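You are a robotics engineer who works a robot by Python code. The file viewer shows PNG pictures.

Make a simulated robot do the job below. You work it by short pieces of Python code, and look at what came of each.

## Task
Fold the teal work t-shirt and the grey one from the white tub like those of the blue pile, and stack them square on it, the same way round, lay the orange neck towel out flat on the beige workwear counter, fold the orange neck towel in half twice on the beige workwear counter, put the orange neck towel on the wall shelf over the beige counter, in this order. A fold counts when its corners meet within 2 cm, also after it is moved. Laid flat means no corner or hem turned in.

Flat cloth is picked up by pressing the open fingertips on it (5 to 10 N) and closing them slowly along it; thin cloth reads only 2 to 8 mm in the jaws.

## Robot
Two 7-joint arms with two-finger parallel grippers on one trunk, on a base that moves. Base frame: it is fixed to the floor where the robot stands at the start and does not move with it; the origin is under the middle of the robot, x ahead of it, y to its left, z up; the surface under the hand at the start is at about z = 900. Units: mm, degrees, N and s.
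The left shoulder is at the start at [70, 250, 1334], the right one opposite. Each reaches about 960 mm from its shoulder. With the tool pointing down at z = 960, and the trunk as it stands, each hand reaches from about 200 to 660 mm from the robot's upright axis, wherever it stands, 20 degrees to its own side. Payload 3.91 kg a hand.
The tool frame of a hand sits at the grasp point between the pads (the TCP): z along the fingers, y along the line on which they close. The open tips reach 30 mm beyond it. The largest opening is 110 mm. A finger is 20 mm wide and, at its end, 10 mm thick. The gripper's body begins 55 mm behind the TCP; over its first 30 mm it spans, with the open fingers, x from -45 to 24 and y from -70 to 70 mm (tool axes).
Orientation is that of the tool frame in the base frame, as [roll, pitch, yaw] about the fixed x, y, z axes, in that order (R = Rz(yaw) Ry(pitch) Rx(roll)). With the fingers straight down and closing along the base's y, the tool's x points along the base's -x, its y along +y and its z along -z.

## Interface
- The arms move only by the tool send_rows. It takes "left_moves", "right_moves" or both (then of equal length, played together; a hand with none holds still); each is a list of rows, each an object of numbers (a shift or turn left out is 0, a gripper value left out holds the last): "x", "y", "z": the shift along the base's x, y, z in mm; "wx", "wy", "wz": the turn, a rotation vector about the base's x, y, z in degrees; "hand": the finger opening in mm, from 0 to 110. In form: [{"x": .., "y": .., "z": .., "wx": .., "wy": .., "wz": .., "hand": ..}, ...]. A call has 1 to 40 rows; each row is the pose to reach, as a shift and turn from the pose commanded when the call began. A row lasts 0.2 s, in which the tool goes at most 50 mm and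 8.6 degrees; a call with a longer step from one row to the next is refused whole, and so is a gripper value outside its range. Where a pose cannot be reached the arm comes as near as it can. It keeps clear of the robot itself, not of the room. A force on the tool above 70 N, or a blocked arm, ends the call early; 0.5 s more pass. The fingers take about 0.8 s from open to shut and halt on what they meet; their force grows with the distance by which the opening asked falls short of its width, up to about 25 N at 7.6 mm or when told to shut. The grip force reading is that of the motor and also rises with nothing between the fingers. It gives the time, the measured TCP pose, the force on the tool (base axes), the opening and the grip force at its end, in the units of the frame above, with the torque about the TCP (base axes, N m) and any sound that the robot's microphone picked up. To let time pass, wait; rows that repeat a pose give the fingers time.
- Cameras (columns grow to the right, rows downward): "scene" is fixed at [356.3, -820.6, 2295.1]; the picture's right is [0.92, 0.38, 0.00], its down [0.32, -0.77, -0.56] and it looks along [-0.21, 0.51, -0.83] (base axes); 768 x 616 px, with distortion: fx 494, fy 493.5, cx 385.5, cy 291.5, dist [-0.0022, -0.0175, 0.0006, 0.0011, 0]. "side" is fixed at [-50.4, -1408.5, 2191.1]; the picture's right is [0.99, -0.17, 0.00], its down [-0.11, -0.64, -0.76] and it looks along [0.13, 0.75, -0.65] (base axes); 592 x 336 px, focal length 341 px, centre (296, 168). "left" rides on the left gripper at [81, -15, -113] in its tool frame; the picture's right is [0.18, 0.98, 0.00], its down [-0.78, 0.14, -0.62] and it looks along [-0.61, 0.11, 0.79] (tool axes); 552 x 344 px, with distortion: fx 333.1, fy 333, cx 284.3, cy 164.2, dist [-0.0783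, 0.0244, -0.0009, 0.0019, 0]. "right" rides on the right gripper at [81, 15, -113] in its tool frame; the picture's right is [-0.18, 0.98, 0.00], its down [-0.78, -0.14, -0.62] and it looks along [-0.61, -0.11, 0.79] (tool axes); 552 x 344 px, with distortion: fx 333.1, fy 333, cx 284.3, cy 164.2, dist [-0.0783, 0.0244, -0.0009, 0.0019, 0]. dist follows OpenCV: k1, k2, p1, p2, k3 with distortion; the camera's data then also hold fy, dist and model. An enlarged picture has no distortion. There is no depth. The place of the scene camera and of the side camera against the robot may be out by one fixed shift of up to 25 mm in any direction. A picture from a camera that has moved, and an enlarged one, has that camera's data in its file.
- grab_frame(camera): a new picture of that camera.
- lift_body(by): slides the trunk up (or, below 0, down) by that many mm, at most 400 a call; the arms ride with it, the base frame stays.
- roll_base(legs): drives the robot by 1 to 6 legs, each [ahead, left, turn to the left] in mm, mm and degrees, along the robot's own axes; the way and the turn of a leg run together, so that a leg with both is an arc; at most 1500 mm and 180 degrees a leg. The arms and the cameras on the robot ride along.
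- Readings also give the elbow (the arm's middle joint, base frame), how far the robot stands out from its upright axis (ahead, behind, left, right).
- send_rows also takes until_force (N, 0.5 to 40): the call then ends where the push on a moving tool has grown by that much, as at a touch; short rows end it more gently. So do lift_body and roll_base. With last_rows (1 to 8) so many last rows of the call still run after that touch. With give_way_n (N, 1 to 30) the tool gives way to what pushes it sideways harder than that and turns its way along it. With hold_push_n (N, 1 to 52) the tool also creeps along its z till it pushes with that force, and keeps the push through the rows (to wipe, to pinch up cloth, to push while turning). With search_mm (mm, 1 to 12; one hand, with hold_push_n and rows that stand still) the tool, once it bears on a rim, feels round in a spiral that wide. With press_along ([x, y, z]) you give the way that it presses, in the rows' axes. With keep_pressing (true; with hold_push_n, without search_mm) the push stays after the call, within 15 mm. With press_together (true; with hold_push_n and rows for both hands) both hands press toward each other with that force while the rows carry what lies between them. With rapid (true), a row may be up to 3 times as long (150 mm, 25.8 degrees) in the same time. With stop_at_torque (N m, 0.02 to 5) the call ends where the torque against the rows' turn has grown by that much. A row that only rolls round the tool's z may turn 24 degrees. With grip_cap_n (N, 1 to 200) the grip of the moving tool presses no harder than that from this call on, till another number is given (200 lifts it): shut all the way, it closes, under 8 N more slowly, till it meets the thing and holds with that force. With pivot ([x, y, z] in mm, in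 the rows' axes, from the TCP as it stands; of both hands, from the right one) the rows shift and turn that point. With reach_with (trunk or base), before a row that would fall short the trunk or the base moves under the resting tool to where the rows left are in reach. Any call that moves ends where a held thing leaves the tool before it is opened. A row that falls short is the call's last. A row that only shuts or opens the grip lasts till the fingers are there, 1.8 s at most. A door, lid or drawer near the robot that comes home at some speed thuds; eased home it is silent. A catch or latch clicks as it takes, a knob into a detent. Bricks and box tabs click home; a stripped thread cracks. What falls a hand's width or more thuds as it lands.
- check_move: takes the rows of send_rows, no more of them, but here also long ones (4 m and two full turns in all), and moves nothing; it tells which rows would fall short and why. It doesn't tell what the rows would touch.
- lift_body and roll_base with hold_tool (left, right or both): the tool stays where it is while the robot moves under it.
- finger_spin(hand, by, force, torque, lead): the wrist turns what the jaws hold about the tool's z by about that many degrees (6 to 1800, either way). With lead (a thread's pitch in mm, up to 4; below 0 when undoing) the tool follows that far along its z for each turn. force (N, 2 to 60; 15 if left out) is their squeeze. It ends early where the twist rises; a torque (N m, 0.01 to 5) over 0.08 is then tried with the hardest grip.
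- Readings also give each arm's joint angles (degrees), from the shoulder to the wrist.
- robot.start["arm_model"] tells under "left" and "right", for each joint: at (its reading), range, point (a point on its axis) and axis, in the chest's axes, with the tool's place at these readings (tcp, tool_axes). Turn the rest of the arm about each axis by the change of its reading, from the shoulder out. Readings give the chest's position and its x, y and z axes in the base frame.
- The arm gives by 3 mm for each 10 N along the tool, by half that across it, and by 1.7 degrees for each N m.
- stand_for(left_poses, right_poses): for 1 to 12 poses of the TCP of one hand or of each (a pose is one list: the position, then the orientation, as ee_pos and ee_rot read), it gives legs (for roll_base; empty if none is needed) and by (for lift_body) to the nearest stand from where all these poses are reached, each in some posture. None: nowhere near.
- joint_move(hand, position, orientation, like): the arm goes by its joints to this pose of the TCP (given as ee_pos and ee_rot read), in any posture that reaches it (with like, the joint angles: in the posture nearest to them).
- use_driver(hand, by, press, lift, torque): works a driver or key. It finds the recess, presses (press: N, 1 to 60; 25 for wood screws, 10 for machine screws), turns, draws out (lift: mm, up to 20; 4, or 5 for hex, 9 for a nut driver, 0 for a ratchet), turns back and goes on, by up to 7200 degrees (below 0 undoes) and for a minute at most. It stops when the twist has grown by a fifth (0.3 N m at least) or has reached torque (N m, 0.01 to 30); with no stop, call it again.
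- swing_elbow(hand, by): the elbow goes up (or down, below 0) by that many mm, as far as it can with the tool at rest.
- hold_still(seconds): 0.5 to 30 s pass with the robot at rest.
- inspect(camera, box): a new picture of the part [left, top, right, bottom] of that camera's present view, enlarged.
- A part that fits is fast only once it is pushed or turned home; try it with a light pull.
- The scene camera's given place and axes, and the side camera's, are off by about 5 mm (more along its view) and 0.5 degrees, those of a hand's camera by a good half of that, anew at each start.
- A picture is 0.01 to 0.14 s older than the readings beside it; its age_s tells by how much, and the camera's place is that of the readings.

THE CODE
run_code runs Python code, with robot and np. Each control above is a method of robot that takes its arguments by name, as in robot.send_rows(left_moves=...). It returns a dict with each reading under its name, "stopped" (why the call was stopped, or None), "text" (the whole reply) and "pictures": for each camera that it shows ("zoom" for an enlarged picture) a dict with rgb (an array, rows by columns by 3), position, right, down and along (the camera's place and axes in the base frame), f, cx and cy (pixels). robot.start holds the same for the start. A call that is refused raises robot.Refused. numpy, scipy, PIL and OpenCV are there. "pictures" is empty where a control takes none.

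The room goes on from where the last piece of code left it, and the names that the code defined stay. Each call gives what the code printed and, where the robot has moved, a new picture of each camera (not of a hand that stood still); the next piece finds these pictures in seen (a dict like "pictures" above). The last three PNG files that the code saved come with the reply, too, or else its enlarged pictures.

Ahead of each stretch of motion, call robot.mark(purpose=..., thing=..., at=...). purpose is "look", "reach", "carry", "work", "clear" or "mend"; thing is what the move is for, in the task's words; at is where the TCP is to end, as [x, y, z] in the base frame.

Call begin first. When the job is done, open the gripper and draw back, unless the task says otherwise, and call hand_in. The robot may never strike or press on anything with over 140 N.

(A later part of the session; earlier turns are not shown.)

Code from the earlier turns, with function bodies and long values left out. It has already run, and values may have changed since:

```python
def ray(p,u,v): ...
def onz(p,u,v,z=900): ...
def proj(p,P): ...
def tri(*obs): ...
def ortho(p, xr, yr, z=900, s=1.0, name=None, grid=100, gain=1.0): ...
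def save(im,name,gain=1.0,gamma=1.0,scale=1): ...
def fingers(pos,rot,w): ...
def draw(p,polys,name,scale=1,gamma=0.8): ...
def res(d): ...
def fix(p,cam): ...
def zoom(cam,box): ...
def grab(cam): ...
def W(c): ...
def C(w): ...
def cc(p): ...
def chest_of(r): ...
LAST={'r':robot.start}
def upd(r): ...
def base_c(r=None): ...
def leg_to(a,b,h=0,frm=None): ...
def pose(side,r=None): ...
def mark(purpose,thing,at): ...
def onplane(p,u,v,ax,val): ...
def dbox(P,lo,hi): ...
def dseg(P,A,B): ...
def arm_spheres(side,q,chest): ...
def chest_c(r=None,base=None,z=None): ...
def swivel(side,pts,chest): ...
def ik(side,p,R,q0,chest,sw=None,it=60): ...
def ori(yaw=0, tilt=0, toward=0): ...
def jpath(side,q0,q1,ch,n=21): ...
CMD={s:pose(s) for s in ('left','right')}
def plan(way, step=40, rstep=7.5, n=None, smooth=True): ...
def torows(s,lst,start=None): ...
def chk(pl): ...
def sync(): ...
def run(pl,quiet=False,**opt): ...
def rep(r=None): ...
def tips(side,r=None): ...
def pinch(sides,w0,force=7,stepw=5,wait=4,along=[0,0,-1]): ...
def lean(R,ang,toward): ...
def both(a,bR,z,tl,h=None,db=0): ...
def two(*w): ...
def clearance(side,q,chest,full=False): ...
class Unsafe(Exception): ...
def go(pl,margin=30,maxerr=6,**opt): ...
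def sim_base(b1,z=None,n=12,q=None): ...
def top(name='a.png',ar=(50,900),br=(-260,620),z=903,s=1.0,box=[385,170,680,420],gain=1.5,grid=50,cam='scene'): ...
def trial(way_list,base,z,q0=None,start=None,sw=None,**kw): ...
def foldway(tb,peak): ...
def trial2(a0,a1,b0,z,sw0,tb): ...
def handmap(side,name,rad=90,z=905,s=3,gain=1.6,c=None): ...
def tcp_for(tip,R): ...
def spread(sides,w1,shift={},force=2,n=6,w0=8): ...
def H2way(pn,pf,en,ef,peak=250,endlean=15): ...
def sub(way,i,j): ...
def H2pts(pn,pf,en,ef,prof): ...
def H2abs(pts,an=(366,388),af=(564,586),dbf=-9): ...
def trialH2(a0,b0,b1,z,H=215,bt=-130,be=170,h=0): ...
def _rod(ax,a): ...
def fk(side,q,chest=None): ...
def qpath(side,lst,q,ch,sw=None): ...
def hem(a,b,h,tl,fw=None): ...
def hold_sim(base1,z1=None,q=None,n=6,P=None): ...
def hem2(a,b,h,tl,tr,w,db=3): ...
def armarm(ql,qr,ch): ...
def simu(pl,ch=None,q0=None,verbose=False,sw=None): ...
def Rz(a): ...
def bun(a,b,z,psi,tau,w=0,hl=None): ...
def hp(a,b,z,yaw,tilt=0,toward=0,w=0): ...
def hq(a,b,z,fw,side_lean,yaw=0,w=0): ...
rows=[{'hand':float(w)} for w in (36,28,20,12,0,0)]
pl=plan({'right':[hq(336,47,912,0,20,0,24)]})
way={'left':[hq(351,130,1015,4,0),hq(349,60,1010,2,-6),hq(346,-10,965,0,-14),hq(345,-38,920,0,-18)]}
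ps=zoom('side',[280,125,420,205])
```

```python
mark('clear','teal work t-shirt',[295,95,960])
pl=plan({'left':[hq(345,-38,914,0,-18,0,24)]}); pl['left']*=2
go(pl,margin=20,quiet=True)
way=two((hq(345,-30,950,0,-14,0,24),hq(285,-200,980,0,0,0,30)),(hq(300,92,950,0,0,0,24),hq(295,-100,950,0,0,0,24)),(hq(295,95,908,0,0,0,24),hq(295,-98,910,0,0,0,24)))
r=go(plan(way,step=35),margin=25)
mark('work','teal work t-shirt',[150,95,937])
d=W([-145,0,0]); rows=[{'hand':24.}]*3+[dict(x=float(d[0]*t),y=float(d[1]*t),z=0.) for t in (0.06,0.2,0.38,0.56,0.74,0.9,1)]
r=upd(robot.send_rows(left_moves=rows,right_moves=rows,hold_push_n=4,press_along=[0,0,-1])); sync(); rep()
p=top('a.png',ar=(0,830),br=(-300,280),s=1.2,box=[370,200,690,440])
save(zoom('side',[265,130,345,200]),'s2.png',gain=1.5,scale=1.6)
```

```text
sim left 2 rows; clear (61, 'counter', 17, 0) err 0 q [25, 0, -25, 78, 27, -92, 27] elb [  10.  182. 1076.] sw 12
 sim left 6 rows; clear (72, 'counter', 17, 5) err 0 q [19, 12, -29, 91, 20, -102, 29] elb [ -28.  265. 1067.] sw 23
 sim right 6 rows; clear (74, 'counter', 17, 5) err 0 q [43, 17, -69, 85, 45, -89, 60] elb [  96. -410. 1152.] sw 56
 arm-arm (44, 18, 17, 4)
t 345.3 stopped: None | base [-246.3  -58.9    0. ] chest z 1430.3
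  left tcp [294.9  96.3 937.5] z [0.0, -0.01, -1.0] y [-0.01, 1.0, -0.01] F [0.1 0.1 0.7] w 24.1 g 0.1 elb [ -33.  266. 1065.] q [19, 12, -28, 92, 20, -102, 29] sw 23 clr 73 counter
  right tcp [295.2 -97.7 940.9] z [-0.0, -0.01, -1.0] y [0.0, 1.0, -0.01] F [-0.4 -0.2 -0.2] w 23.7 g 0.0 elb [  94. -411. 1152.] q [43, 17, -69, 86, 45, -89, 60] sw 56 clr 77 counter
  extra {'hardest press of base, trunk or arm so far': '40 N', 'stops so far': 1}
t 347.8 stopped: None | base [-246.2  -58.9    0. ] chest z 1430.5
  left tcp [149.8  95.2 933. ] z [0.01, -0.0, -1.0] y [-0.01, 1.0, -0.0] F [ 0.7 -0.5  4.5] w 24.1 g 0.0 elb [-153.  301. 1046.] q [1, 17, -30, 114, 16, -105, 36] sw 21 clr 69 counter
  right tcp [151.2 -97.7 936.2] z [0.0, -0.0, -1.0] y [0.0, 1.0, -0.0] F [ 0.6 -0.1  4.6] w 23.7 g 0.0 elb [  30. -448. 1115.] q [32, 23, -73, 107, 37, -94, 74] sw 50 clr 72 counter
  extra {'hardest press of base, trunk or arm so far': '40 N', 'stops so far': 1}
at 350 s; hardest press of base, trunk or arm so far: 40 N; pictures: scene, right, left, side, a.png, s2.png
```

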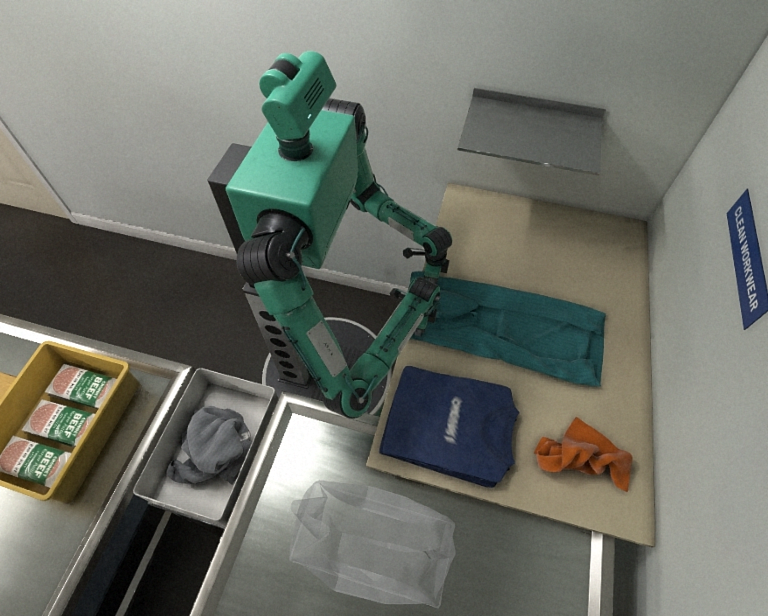

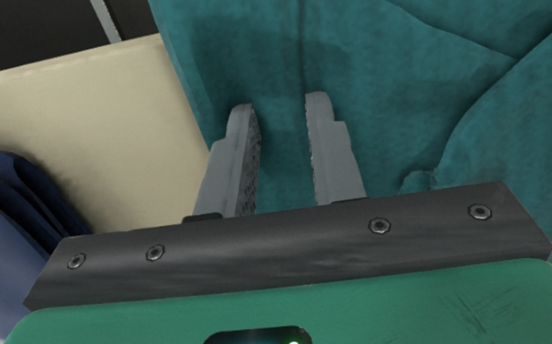

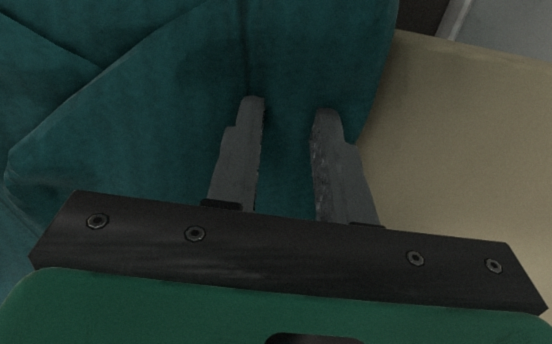

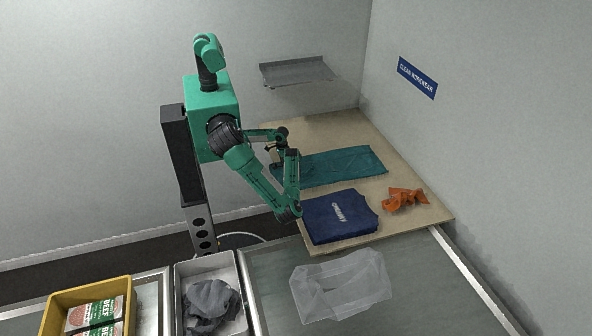

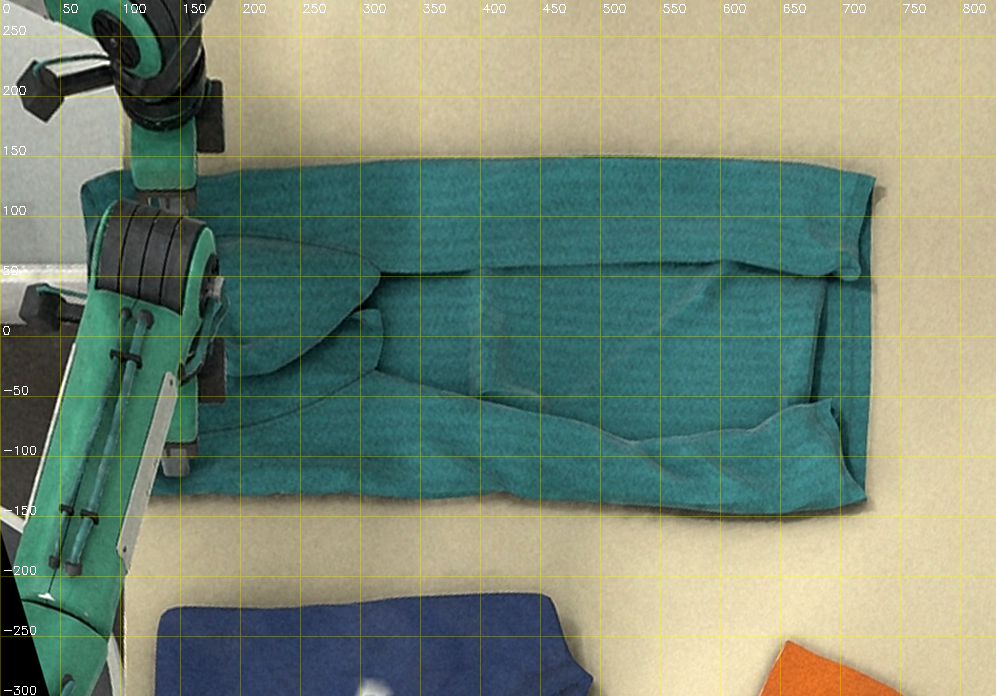

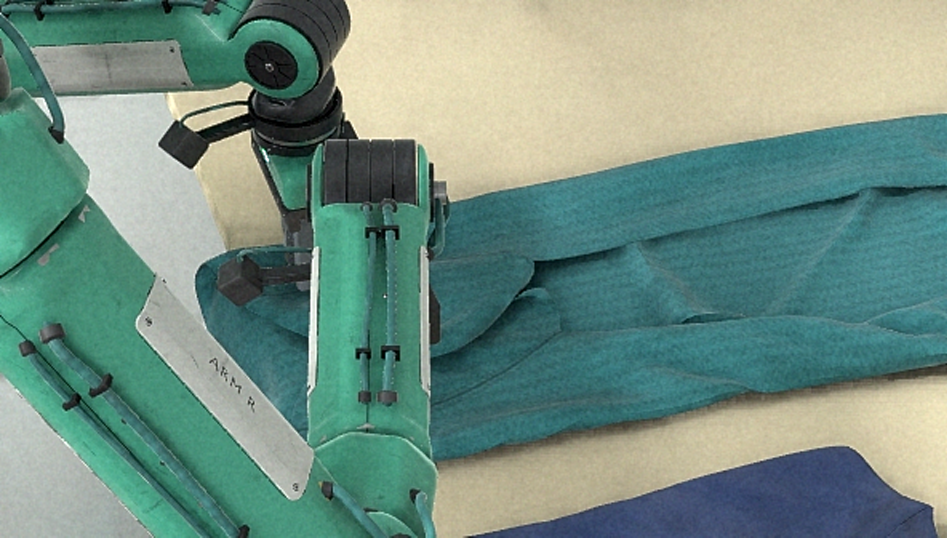

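```python
mark('reach','teal work t-shirt',[500,110,1010])
way=two((hp(152,95,945,0,0,0,24),hp(152,-98,945,0,0,0,24)),(hp(300,105,975,-40,0,0,36),hp(300,-110,975,40,0,0,36)),(hp(500,108,975,-90,0,0,40),hp(500,-112,975,90,0,0,40)))
r=go(plan(way,step=42),margin=25)
zs=cc(zoom('scene',[385,255,465,345])); save(zs,'s.png',gain=1.6,scale=1.4); zd=cc(zoom('side',[255,140,315,200])); save(zd,'s2.png',gain=1.6,scale=1.8)
p=top('a.png',ar=(0,830),br=(-300,280),s=1.2,box=[370,200,690,440])
```

```text
sim left 14 rows; clear (33, 'shelf', 7, 12) err 0 q [55, 10, -47, 47, 42, -89, -66] elb [ 157.  247. 1217.] sw 45
 sim right 14 rows; clear (108, 'counter', 17, 0) err 0 q [66, 2, -76, 37, 65, -79, -55] elb [ 193. -304. 1275.] sw 70
 arm-arm (45, 18, 17, 0)
t 353.2 stopped: None | base [-246.3  -58.9    0. ] chest z 1431.0
  left tcp [ 500.   108.7 1004.6] z [0.0, 0.0, -1.0] y [1.0, -0.01, 0.0] F [0.4 0.  0.4] w 40.0 g 0.1 elb [ 153.  253. 1213.] q [54, 11, -47, 50, 42, -90, -65] sw 45 clr 32 shelf
  right tcp [ 499.8 -111.1 1003.2] z [0.0, -0.0, -1.0] y [-1.0, -0.01, 0.0] F [-0.9  0.2 -0.2] w 40.3 g 0.1 elb [ 192. -313. 1271.] q [66, 3, -75, 40, 64, -80, -54] sw 69 clr 139 counter
  extra {'hardest press of base, trunk or arm so far': '40 N', 'stops so far': 1}
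at 353 s; hardest press of base, trunk or arm so far: 40 N; pictures: scene, right, left, side, s.png, s2.png, a.png
```

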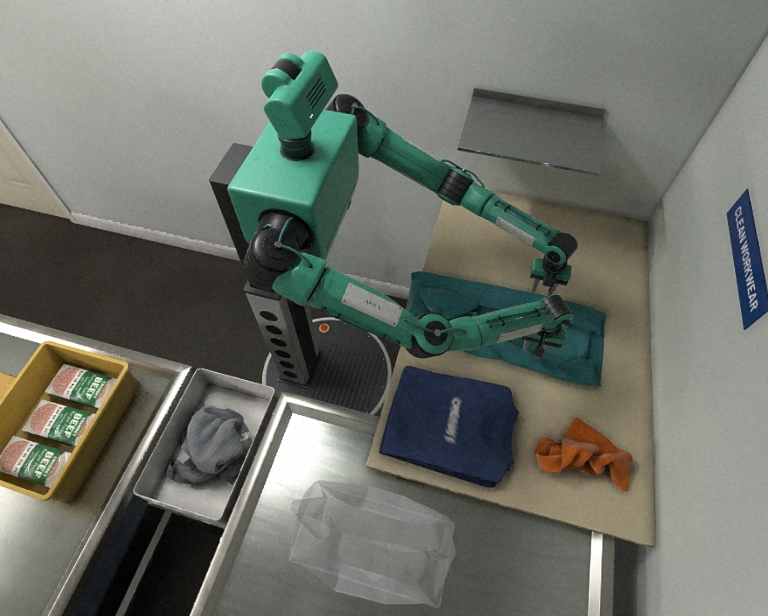

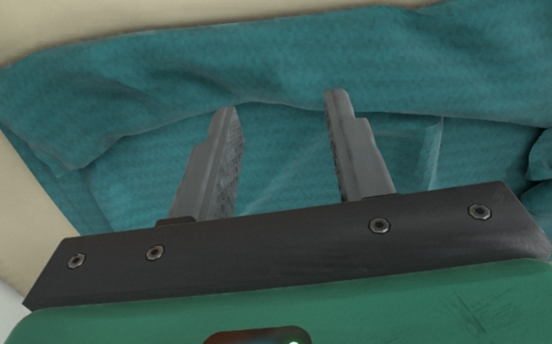

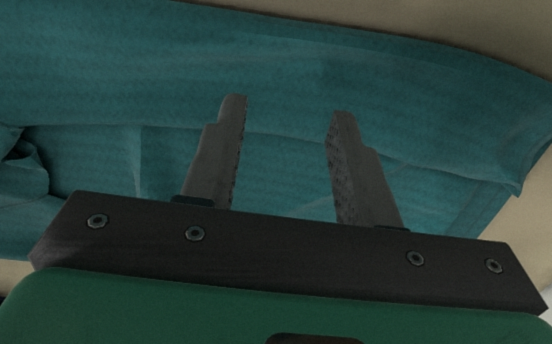

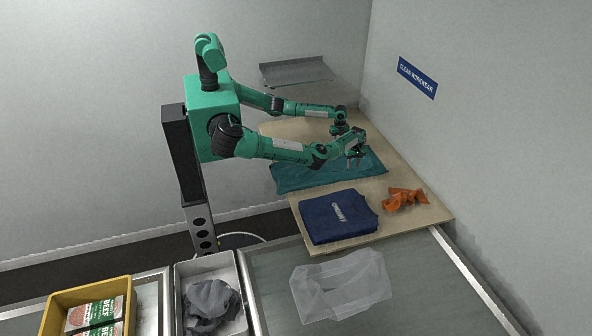

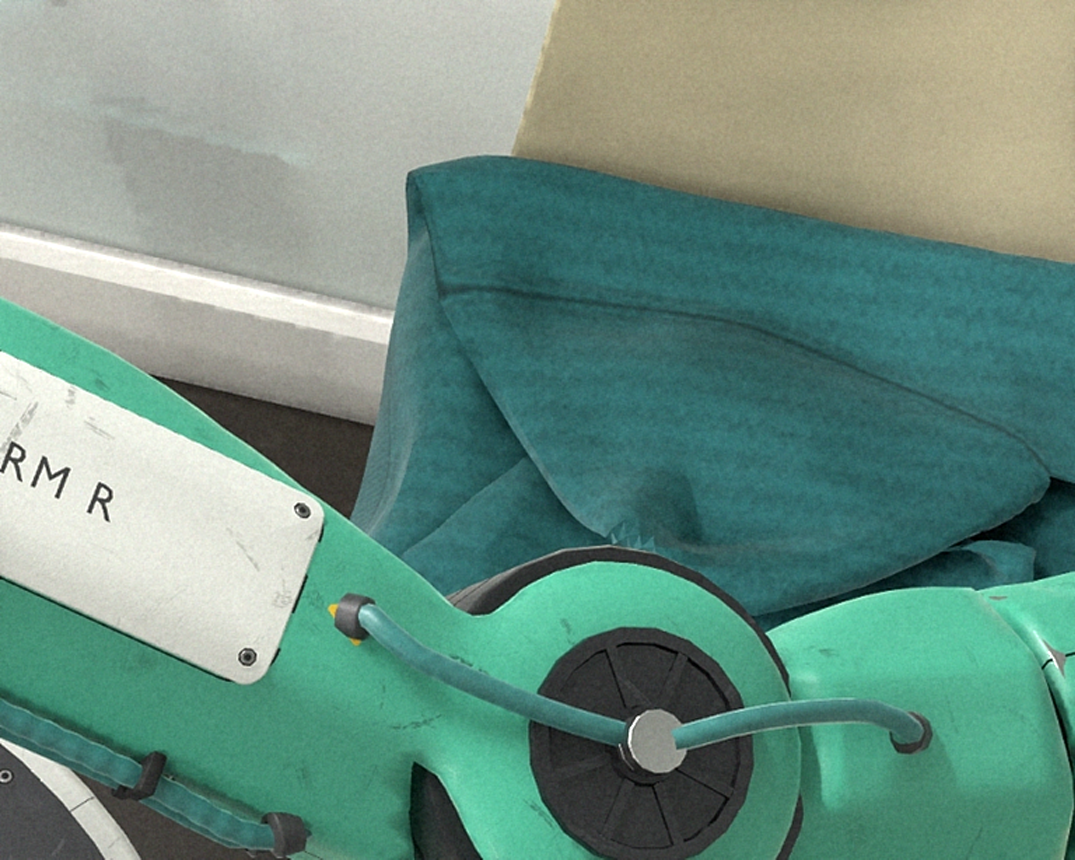

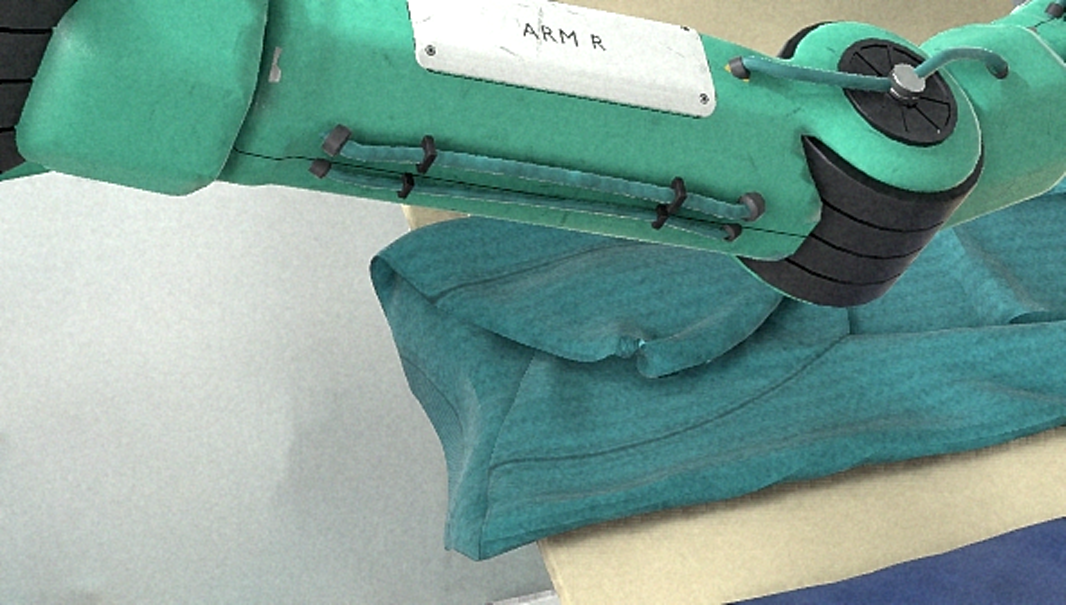

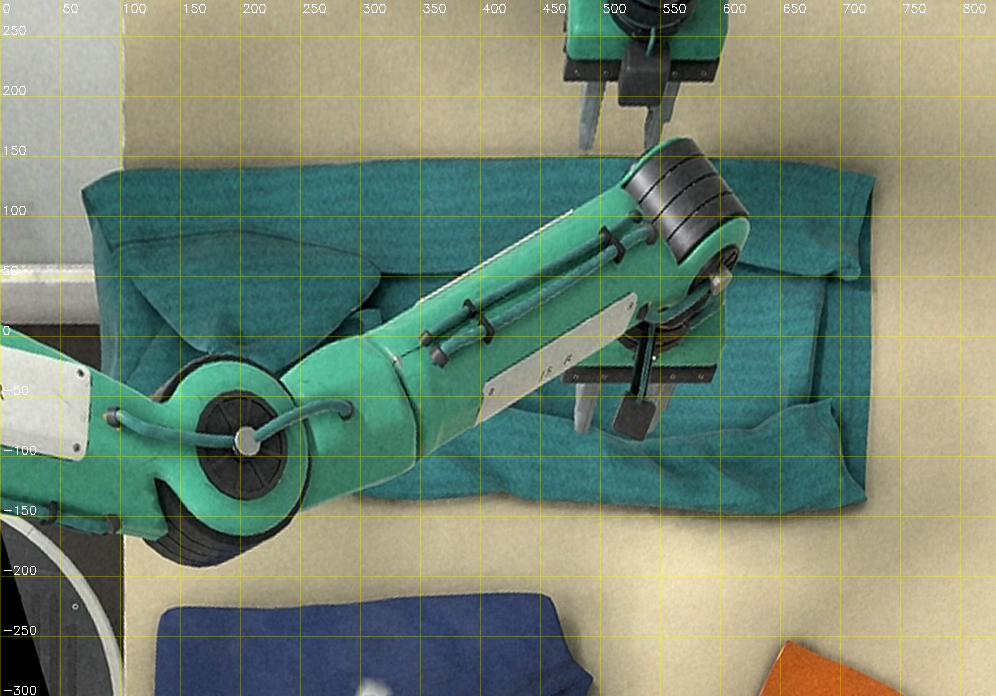

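```python
def hc(side,a,b,z,fw,inw=0,w=0,psi=0):
    # closing along a, camera outward; fw: tips lean toward +a; inw: tips turned toward the other hand
    sg=1 if side=='left' else -1
    R=Rz(psi)@lean(lean(ori(-90*sg),inw,-90*sg),fw,0); return (tcp_for([a,b,z],R),R,w)
def pr(a,z,fw,bl,br,inw=0,w=0): return (hc('left',a,bl,z,fw,inw,w),hc('right',a,br,z,fw,inw,w))
b1=[-45,-60,0]; z1=1366
print(sim_base(b1,z1))
q=trial([two(pr(704,930,-6,108,-108,0,45),pr(704,903,-6,108,-108,0,45))],b1,z1)
q=trial([two(pr(690,950,0,108,-108),pr(630,1035,15,108,-108),pr(545,1105,32,108,-108))],b1,z1,q)
b2=[-340,-60,0]
print([round(clearance(s,q[s],chest_c(base=[a,-60,0],z=z1))[0]) for a in (-100,-200,-300,-340) for s in ('left','right')])
q=trial([two(pr(170,1020,38,108,-108),pr(100,918,42,108,-108))],b2,z1,q)
for b3,z3 in (([-520,-60,0],1366),([-560,-60,0],1280)):
    print('clamp',b3,z3)
    q2=trial([two(pr(40,885,90,125,-125,25,70),pr(98,895,90,110,-110,25,70))],b3,z3,q)
```

```text
sim base {'left': (56, 'shelf', 4, np.float64(0.64)), 'right': (75, 'counter', 17, np.float64(0.0))}
56.2990821070004
 sim left 2 rows; clear (62, 'counter', 17, 1) err 0 q [60, 5, -47, 33, 44, -89, -71] elb [ 376.  214. 1178.] sw 45
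 sim right 2 rows; clear (63, 'counter', 18, 1) err 0 q [70, -12, -73, 6, 69, -78, -72] elb [ 389. -205. 1239.] sw -44
 sim left 7 rows; clear (0, 'shelf', 4, 6) err 0 q [42, 32, -44, 120, 30, -102, -38] elb [ 264.  390. 1116.] sw 49
 sim right 7 rows; clear (98, 'fwall', 18, 0) err 0 q [70, 26, -79, 113, 42, -94, -10] elb [ 369. -470. 1242.] sw 74
[11, 233, 54, 233, 72, 233, 96, 233]
 sim left 7 rows; clear (84, 'counter', 18, 6) err 0 q [11, 42, -59, 128, -9, -79, -21] elb [-202.  444. 1064.] sw 51
 sim right 7 rows; clear (84, 'counter', 17, 6) err 0 q [49, 27, -102, 121, 2, -93, 11] elb [   4. -472. 1126.] sw 70
clamp [-520, -60, 0] 1366
 sim left 9 rows; clear (56, 'lwall', 7, 2) err 0 q [14, 37, -55, 87, -106, -28, 55] elb [-360.  418. 1050.] sw 64
 sim right 9 rows; clear (67, 'counter', 17, 8) err 0 q [52, 27, -114, 85, -63, -63, 45] elb [-168. -476. 1137.] sw 98
clamp [-560, -60, 0] 1280
 sim left 9 rows; clear (46, 'lwall', 7, 3) err 0 q [11, 33, -38, 95, -88, -11, 32] elb [-411.  400.  949.] sw 50
 sim right 9 rows; clear (62, 'steel', 11, 6) err 0 q [59, 31, -109, 93, -56, -57, 37] elb [-195. -502. 1092.] sw 96
at 353 s; hardest press of base, trunk or arm so far: 40 N; pictures: none, as the robot has not moved
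```

```python
ch=chest_c(); qn={s:np.array(LAST['r'][s+'_joint angles']) for s in CMD}
for swv in (25,10):
    q0=dict(qn); q0['left']=ik('left',*CMD['left'][:2],qn['left'],ch,swv,it=60)[0]; print('sw',swv,q0['left'].round(),fk('left',q0['left'],ch)[2][3].round())
    b1=[-20,-80,0]; z1=1366
    sim_base(b1,z1,q=q0)
    q=trial([two(pr(704,930,-6,108,-108,0,45),pr(704,903,-6,108,-108,0,45))],b1,z1,q0)
    q=trial([two(pr(690,950,2,108,-108),pr(645,1030,18,108,-108),pr(585,1095,34,108,-108))],b1,z1,q)
    b2=[-340,-70,0]
    print([round(clearance('left',q['left'],chest_c(base=[a,-75,0],z=z1))[0]) for a in (-50,-100,-200,-300,-340)])
    q=trial([two(pr(170,1010,38,108,-108),pr(100,918,42,108,-108))],b2,z1,q)
    q2=trial([two(pr(40,885,90,125,-125,25,70),pr(98,895,90,110,-110,25,70))],[-520,-60,0],1366,q)
```

```text
sw 25 [ 50.   4. -28.  49.  23. -94. -73.] [ 144.  211. 1187.]
 sim base {'left': (72, 'fwall', 17, np.float64(1.0)), 'right': (75, 'counter', 17, np.float64(0.0))}
 sim left 2 rows; clear (62, 'counter', 17, 1) err 0 q [50, 5, -27, 46, 25, -98, -75] elb [ 368.  198. 1126.] sw 25
 sim right 2 rows; clear (62, 'counter', 18, 1) err 0 q [66, -3, -74, 30, 67, -83, -58] elb [ 415. -288. 1210.] sw 68
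 sim left 6 rows; clear (64, 'shelf', 3, 5) err 0 q [29, 19, -25, 119, 15, -105, -58] elb [ 246.  294. 1041.] sw 28
 sim right 6 rows; clear (101, 'fwall', 18, 0) err 0 q [69, 24, -80, 110, 39, -92, -10] elb [ 400. -471. 1237.] sw 74
[66, 77, 82, 112, 112]
 sim left 7 rows; clear (84, 'counter', 18, 6) err 0 q [-9, 28, -35, 129, -11, -74, -44] elb [-309.  361. 1011.] sw 28
 sim right 7 rows; clear (84, 'counter', 17, 6) err 0 q [50, 25, -102, 120, 3, -94, 11] elb [   9. -472. 1124.] sw 70
 sim left 9 rows; clear (67, 'counter', 18, 8) err 0 q [-4, 11, -11, 87, -49, 17, -32] elb [-458.  264.  973.] sw 17
 sim right 9 rows; clear (67, 'counter', 17, 8) err 0 q [53, 27, -115, 85, -63, -64, 45] elb [-166. -474. 1139.] sw 99
sw 10 [ 48.  -1. -14.  49.   9. -96. -79.] [ 136.  177. 1177.]
 sim base {'left': (72, 'fwall', 17, np.float64(1.0)), 'right': (75, 'counter', 17, np.float64(0.0))}
 sim left 2 rows; clear (62, 'counter', 17, 1) err 0 q [48, 0, -13, 46, 11, -100, -80] elb [ 361.  165. 1116.] sw 10
 sim right 2 rows; clear (62, 'counter', 18, 1) err 0 q [66, -3, -74, 30, 67, -83, -58] elb [ 415. -288. 1210.] sw 68
 sim left 6 rows; clear (46, 'counter', 7, 5) err 0 q [24, 7, -15, 119, 4, -107, -73] elb [ 227.  212. 1010.] sw 12
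 sim right 6 rows; clear (101, 'fwall', 18, 0) err 0 q [69, 24, -80, 110, 39, -92, -10] elb [ 400. -471. 1237.] sw 74
[46, 46, 60, 112, 112]
 sim left 7 rows; clear (84, 'counter', 18, 6) err 0 q [-17, 14, -22, 129, -13, -70, -62] elb [-367.  271.  988.] sw 10
 sim right 7 rows; clear (84, 'counter', 17, 6) err 0 q [50, 25, -102, 120, 3, -94, 11] elb [   9. -472. 1124.] sw 70
 sim left 9 rows; clear (67, 'counter', 18, 8) err 0 q [-2, 18, -19, 87, -18, 13, -56] elb [-446.  307.  983.] sw 28
 sim right 9 rows; clear (67, 'counter', 17, 8) err 0 q [53, 27, -115, 85, -63, -64, 45] elb [-166. -474. 1139.] sw 99
at 353 s; hardest press of base, trunk or arm so far: 40 N; pictures: none, as the robot has not moved
```

```python
mark('reach','teal work t-shirt',[704,108,960])
r=upd(robot.swing_elbow(hand='left',by=-28)); sync(); rep()
assert sim_base([-25,-78,0])>35
r=upd(robot.roll_base(legs=[leg_to(-25,-78,0)])); sync(); assert not r['stopped']
r=upd(robot.lift_body(by=-35)); sync()
r=go(plan(two(pr(704,938,-4,108,-108,0,45))),margin=30)
pL=handmap('left','l.png',rad=70,z=908,s=4,c=[700,95,0],gain=2.2); pR=handmap('right','r.png',rad=70,z=908,s=4,c=[700,-95,0],gain=1.9)
```

```text
t 354.1 stopped: None | base [-246.2  -58.9    0. ] chest z 1431.8
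  left tcp [ 500.2  108.4 1003.1] z [-0.0, 0.0, -1.0] y [1.0, -0.01, -0.0] F [ 0.4 -0.1  0.8] w 40.0 g 0.1 elb [ 141.  218. 1189.] q [50, 6, -30, 50, 26, -94, -72] sw 28 clr 74 shelf
  right tcp [ 500.5 -112.5 1002.3] z [0.0, -0.0, -1.0] y [-1.0, -0.01, 0.0] F [-0.  -0.1 -0.3] w 40.3 g 0.0 elb [ 192. -312. 1271.] q [66, 3, -75, 40, 64, -80, -54] sw 69 clr 139 counter
  extra {'hardest press of base, trunk or arm so far': '40 N', 'stops so far': 1}
 sim base {'left': (73, 'shelf', 7, np.float64(0.0)), 'right': (80, 'fwall', 18, np.float64(1.0))}
 sim left 1 rows; clear (83, 'fwall', 17, 0) err 0 q [49, 7, -30, 51, 28, -98, -72] elb [ 364.  211. 1150.] sw 28
 sim right 1 rows; clear (83, 'fwall', 18, 0) err 0 q [66, 0, -75, 37, 66, -82, -54] elb [ 418. -309. 1236.] sw 68
t 359.1 stopped: None | base [-24.7 -81.4   0.1] chest z 1396.9
  left tcp [706.4 107.8 967.3] z [-0.06, 0.0, -1.0] y [1.0, 0.0, -0.06] F [0.1 0.2 0.5] w 44.8 g 0.0 elb [ 358.  213. 1147.] q [49, 8, -30, 53, 28, -98, -72] sw 28 clr 85 shelf
  right tcp [ 704.8 -108.2  966.9] z [-0.07, -0.0, -1.0] y [-1.0, -0.0, 0.07] F [-0.2  0.4 -0.4] w 44.4 g 0.1 elb [ 415. -317. 1234.] q [65, 1, -75, 40, 65, -83, -53] sw 68 clr 87 fwall
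  extra {'hardest press of base, trunk or arm so far': '40 N', 'stops so far': 1}
left tips [704.5 107.9 937.4]
right tips [ 702.7 -108.2  937. ]
at 359 s; hardest press of base, trunk or arm so far: 40 N; pictures: scene, right, left, side, l.png, r.png
```

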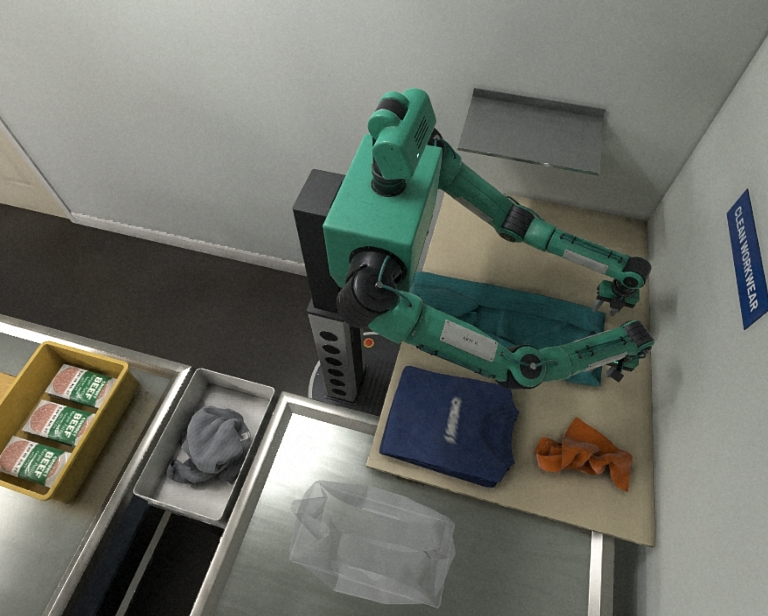

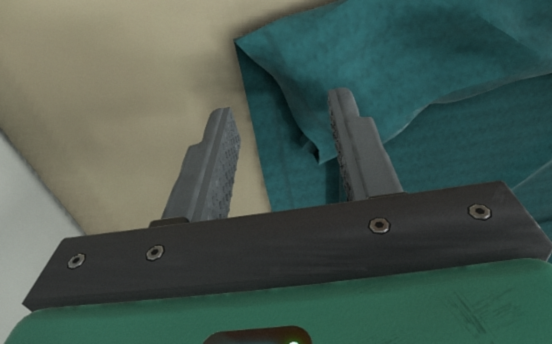

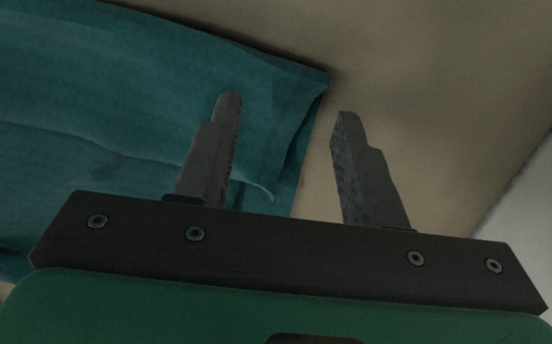

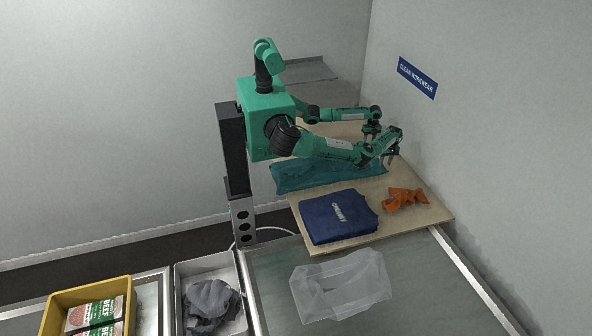

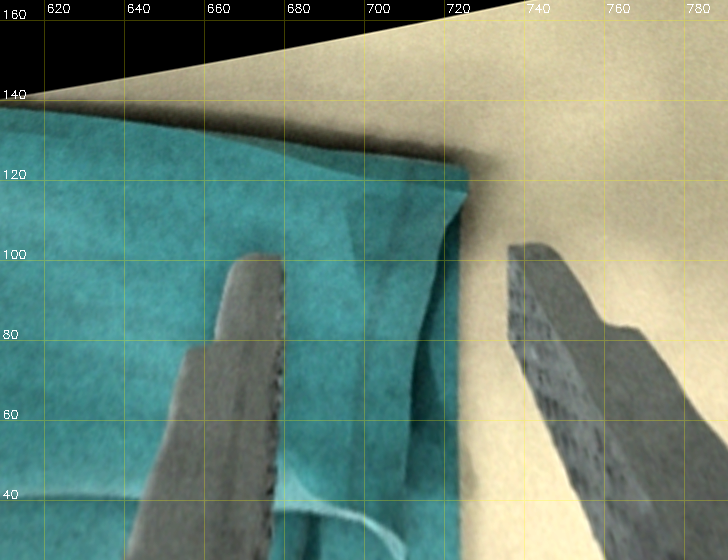

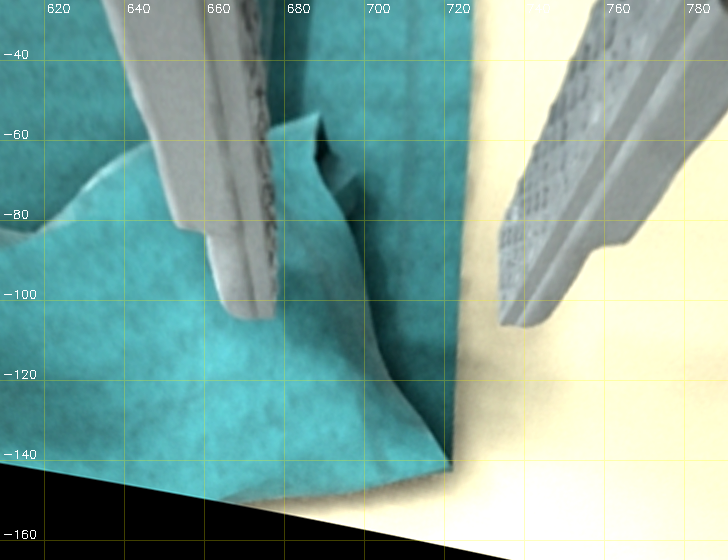

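```python
r=go(plan({'left':[hc('left',705,104,907,-6,0,45)],'right':[hc('right',704,-121,909,-6,0,45)]},step=16),margin=30,quiet=True)
def pinch2(sides,w0,force=7,wait=3,stepw=6,**kw):
    ws=[w0]*wait+[w for w in np.arange(w0-stepw,9,-stepw)]+[0,0]
    rows=[{'hand':float(w)} for w in ws]
    r=upd(robot.send_rows(**{s+'_moves':rows for s in sides},hold_push_n=force,press_along=[0,0,-1],**kw)); sync(); rep(r); return r
r=pinch2(['left','right'],45,7,4,grip_cap_n=200)
save(zoom('left',[160,10,400,190]),'l.png',gain=2.6,scale=1.8); save(zoom('right',[160,10,400,190]),'r.png',gain=1.8,scale=1.8)
```

```text
sim left 2 rows; clear (66, 'counter', 17, 1) err 0 q [51, 5, -30, 43, 28, -94, -74] elb [ 371.  197. 1156.] sw 28
 sim right 2 rows; clear (68, 'counter', 18, 1) err 0 q [64, -2, -74, 29, 66, -81, -59] elb [ 414. -292. 1229.] sw 68
t 367.4 stopped: None | base [-24.7 -81.4   0.1] chest z 1396.9
  left tcp [708.1 103.7 933.9] z [-0.1, -0.01, -0.99] y [0.99, -0.0, -0.1] F [-0.8 -0.8  7. ] w 7.0 g 7.1 elb [ 367.  197. 1156.] q [50, 5, -30, 43, 28, -94, -74] sw 28 clr 66 counter
  right tcp [ 707.4 -119.8  935.8] z [-0.11, -0.0, -0.99] y [-0.99, -0.0, 0.11] F [-1.3  0.4  7.3] w 5.5 g 3.9 elb [ 411. -290. 1229.] q [64, -3, -74, 29, 66, -80, -59] sw 67 clr 68 counter
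  extra {'left_mean force': [-0.54, -0.43, 6.75], 'right_mean force': [-1.1, 0.1, 6.78], 'hardest press of base, trunk or arm so far': '40 N', 'stops so far': 1}
at 367 s; hardest press of base, trunk or arm so far: 40 N; pictures: scene, right, left, side, l.png, r.png
```

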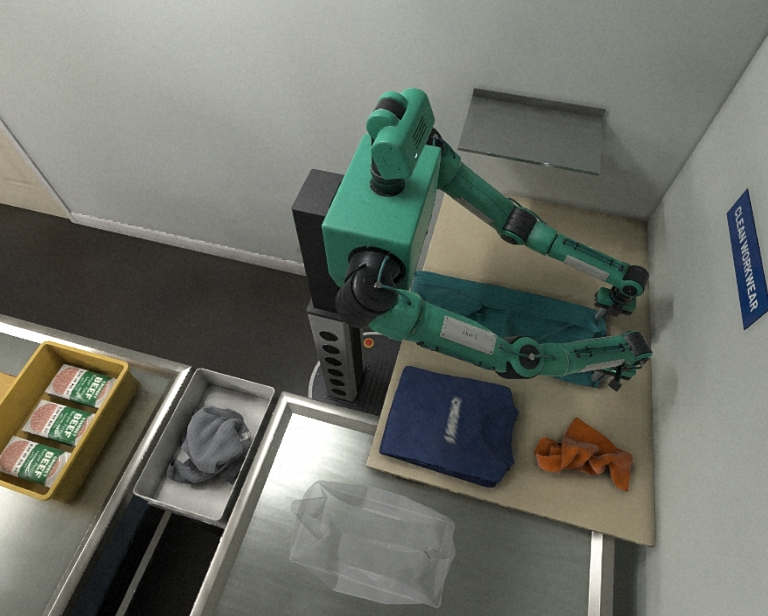

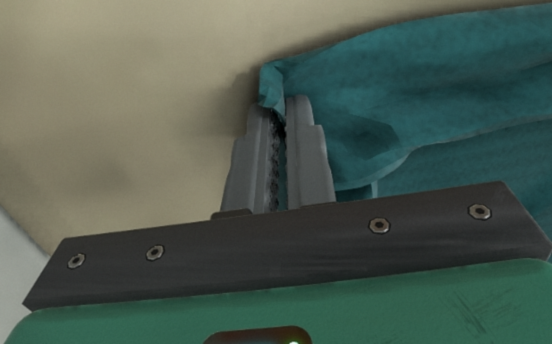

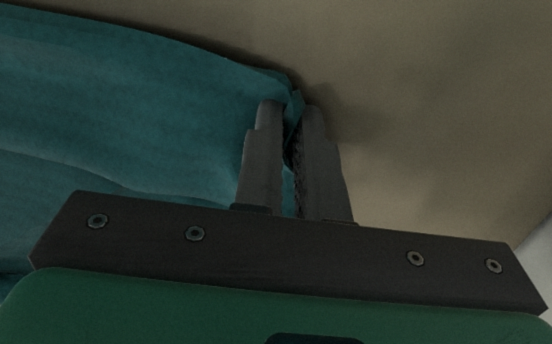

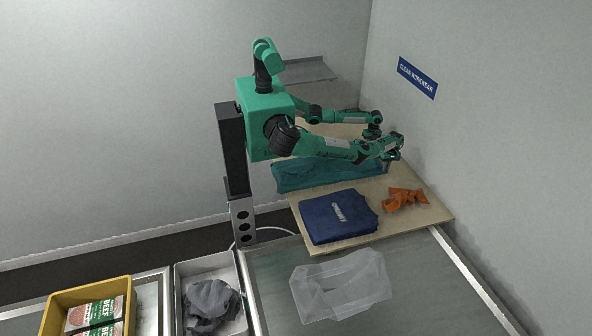

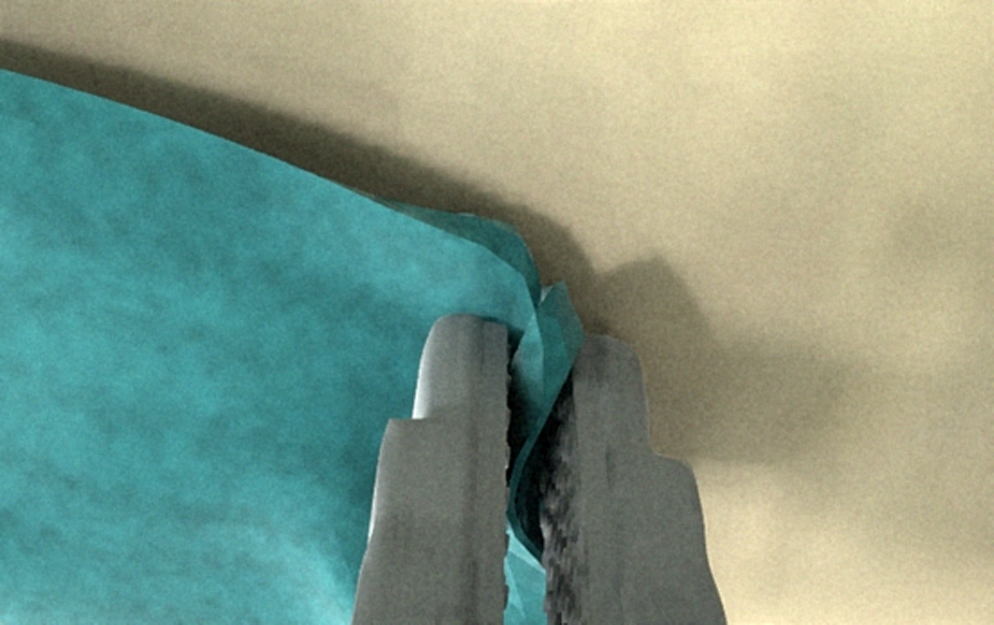

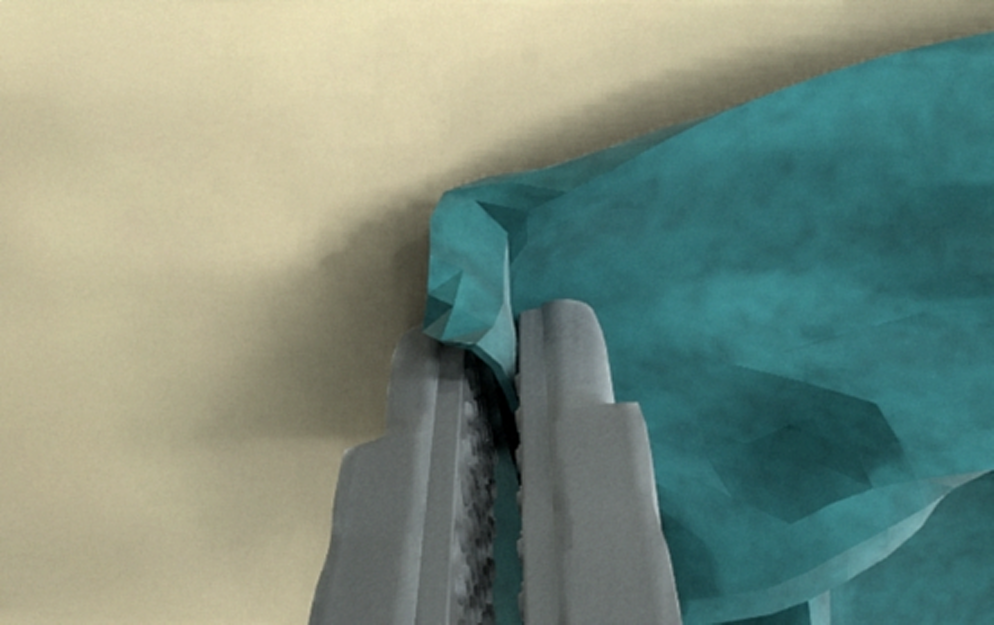

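```python
rows=[{'z':2.,'hand':0.},{'z':4.,'hand':0.},{'z':4.,'hand':0.},{'z':4.,'hand':0.}]
r=upd(robot.send_rows(left_moves=rows,right_moves=rows,grip_cap_n=200)); sync(); rep()
save(zoom('left',[160,10,400,190]),'l.png',gain=2.6,scale=1.8); save(zoom('right',[160,10,400,190]),'r.png',gain=1.8,scale=1.8)
```

```text
t 368.4 stopped: None | base [-24.7 -81.4   0.1] chest z 1396.8
  left tcp [708.  104.2 935.7] z [-0.1, -0.01, -0.99] y [0.99, -0.0, -0.1] F [-0.1 -0.7  3.4] w 6.3 g 5.4 elb [ 365.  198. 1154.] q [50, 5, -30, 44, 28, -94, -74] sw 28 clr 68 counter
  right tcp [ 707.6 -120.9  937.1] z [-0.11, -0.0, -0.99] y [-0.99, -0.0, 0.11] F [0.1 0.6 0.6] w 3.0 g 24.6 elb [ 411. -295. 1229.] q [64, -2, -74, 30, 66, -81, -59] sw 67 clr 69 counter
  extra {'left_mean force': [-0.11, -0.65, 3.53], 'right_mean force': [-0.1, 0.59, 0.98], 'hardest press of base, trunk or arm so far': '40 N', 'stops so far': 1}
at 368 s; hardest press of base, trunk or arm so far: 40 N; pictures: scene, side, l.png, r.png
```

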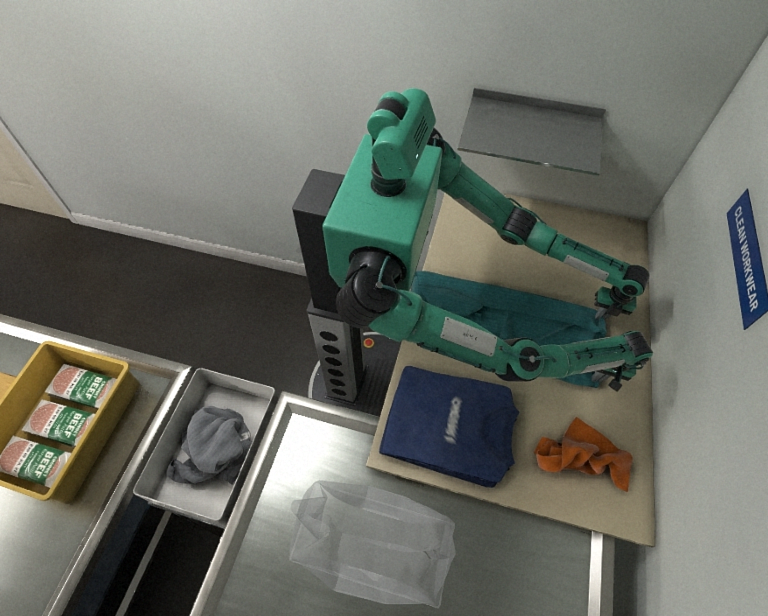

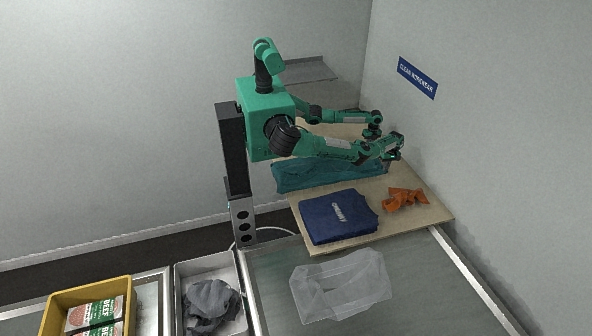

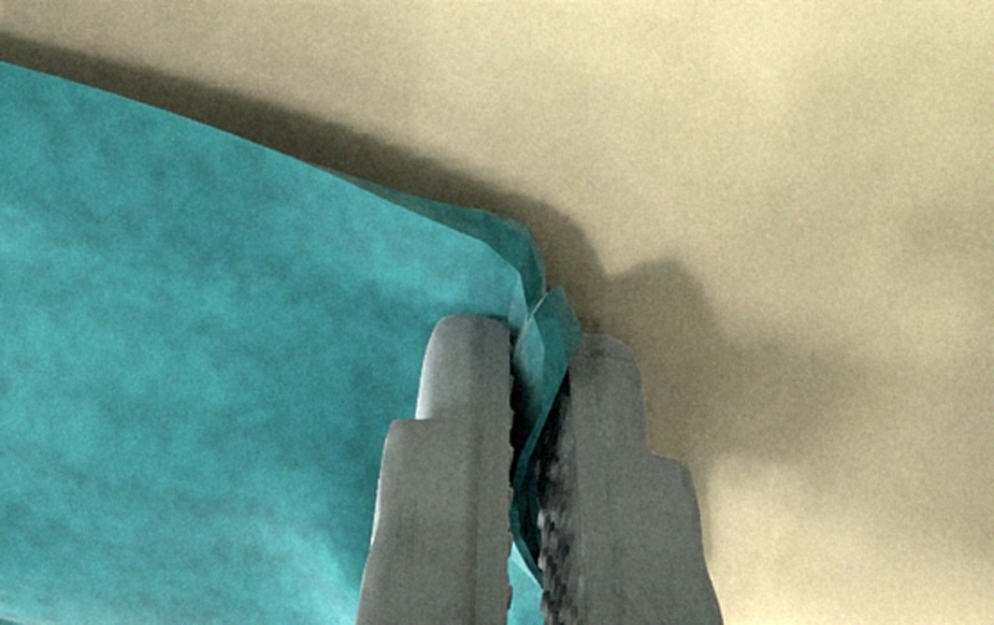

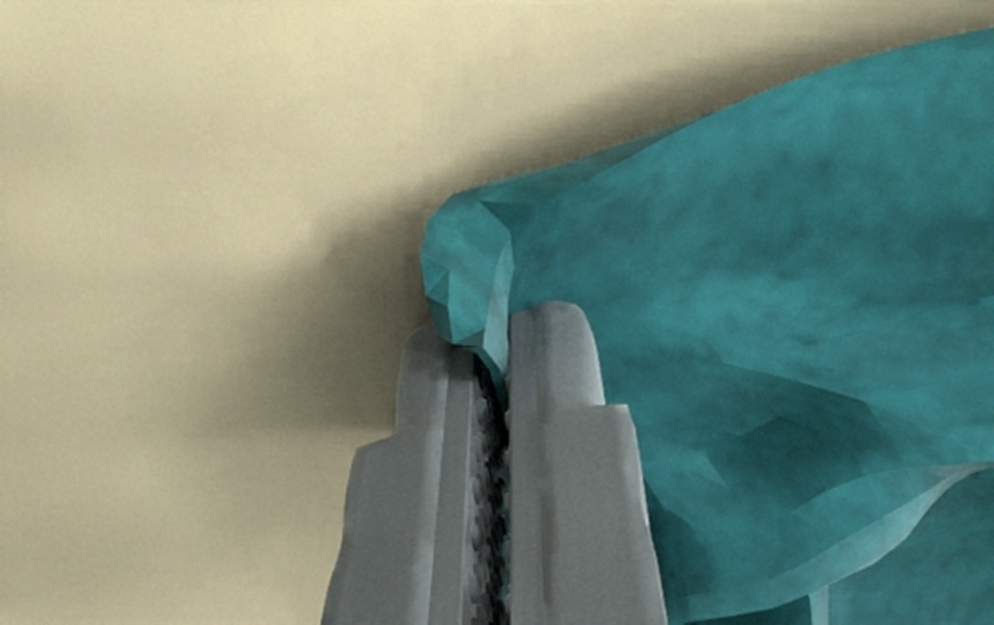

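```python
mark('work','teal work t-shirt',[570,104,1120])
rows=[{'z':3.,'hand':0.},{'z':6.,'hand':0.},{'z':8.,'hand':0.},{'z':9.,'hand':0.}]
r=upd(robot.send_rows(left_moves=rows,right_moves=rows,grip_cap_n=200)); sync(); rep()
save(zoom('left',[160,10,400,190]),'l.png',gain=2.6,scale=1.8)
```

```text
t 369.6 stopped: None | base [-24.7 -81.4   0.1] chest z 1396.9
  left tcp [708.3 104.3 943.3] z [-0.11, -0.0, -0.99] y [0.99, -0.0, -0.11] F [-0.5  0.1  0.2] w 5.5 g 3.9 elb [ 366.  200. 1154.] q [50, 6, -30, 45, 28, -96, -74] sw 28 clr 75 counter
  right tcp [ 707.7 -120.9  945.8] z [-0.11, -0.0, -0.99] y [-0.99, -0.0, 0.11] F [-0.1  0.1 -0.8] w 3.0 g 24.9 elb [ 413. -302. 1230.] q [64, -1, -74, 32, 66, -82, -58] sw 67 clr 78 counter
  extra {'hardest press of base, trunk or arm so far': '40 N', 'stops so far': 1}
at 370 s; hardest press of base, trunk or arm so far: 40 N; pictures: scene, right, left, side, l.png
```

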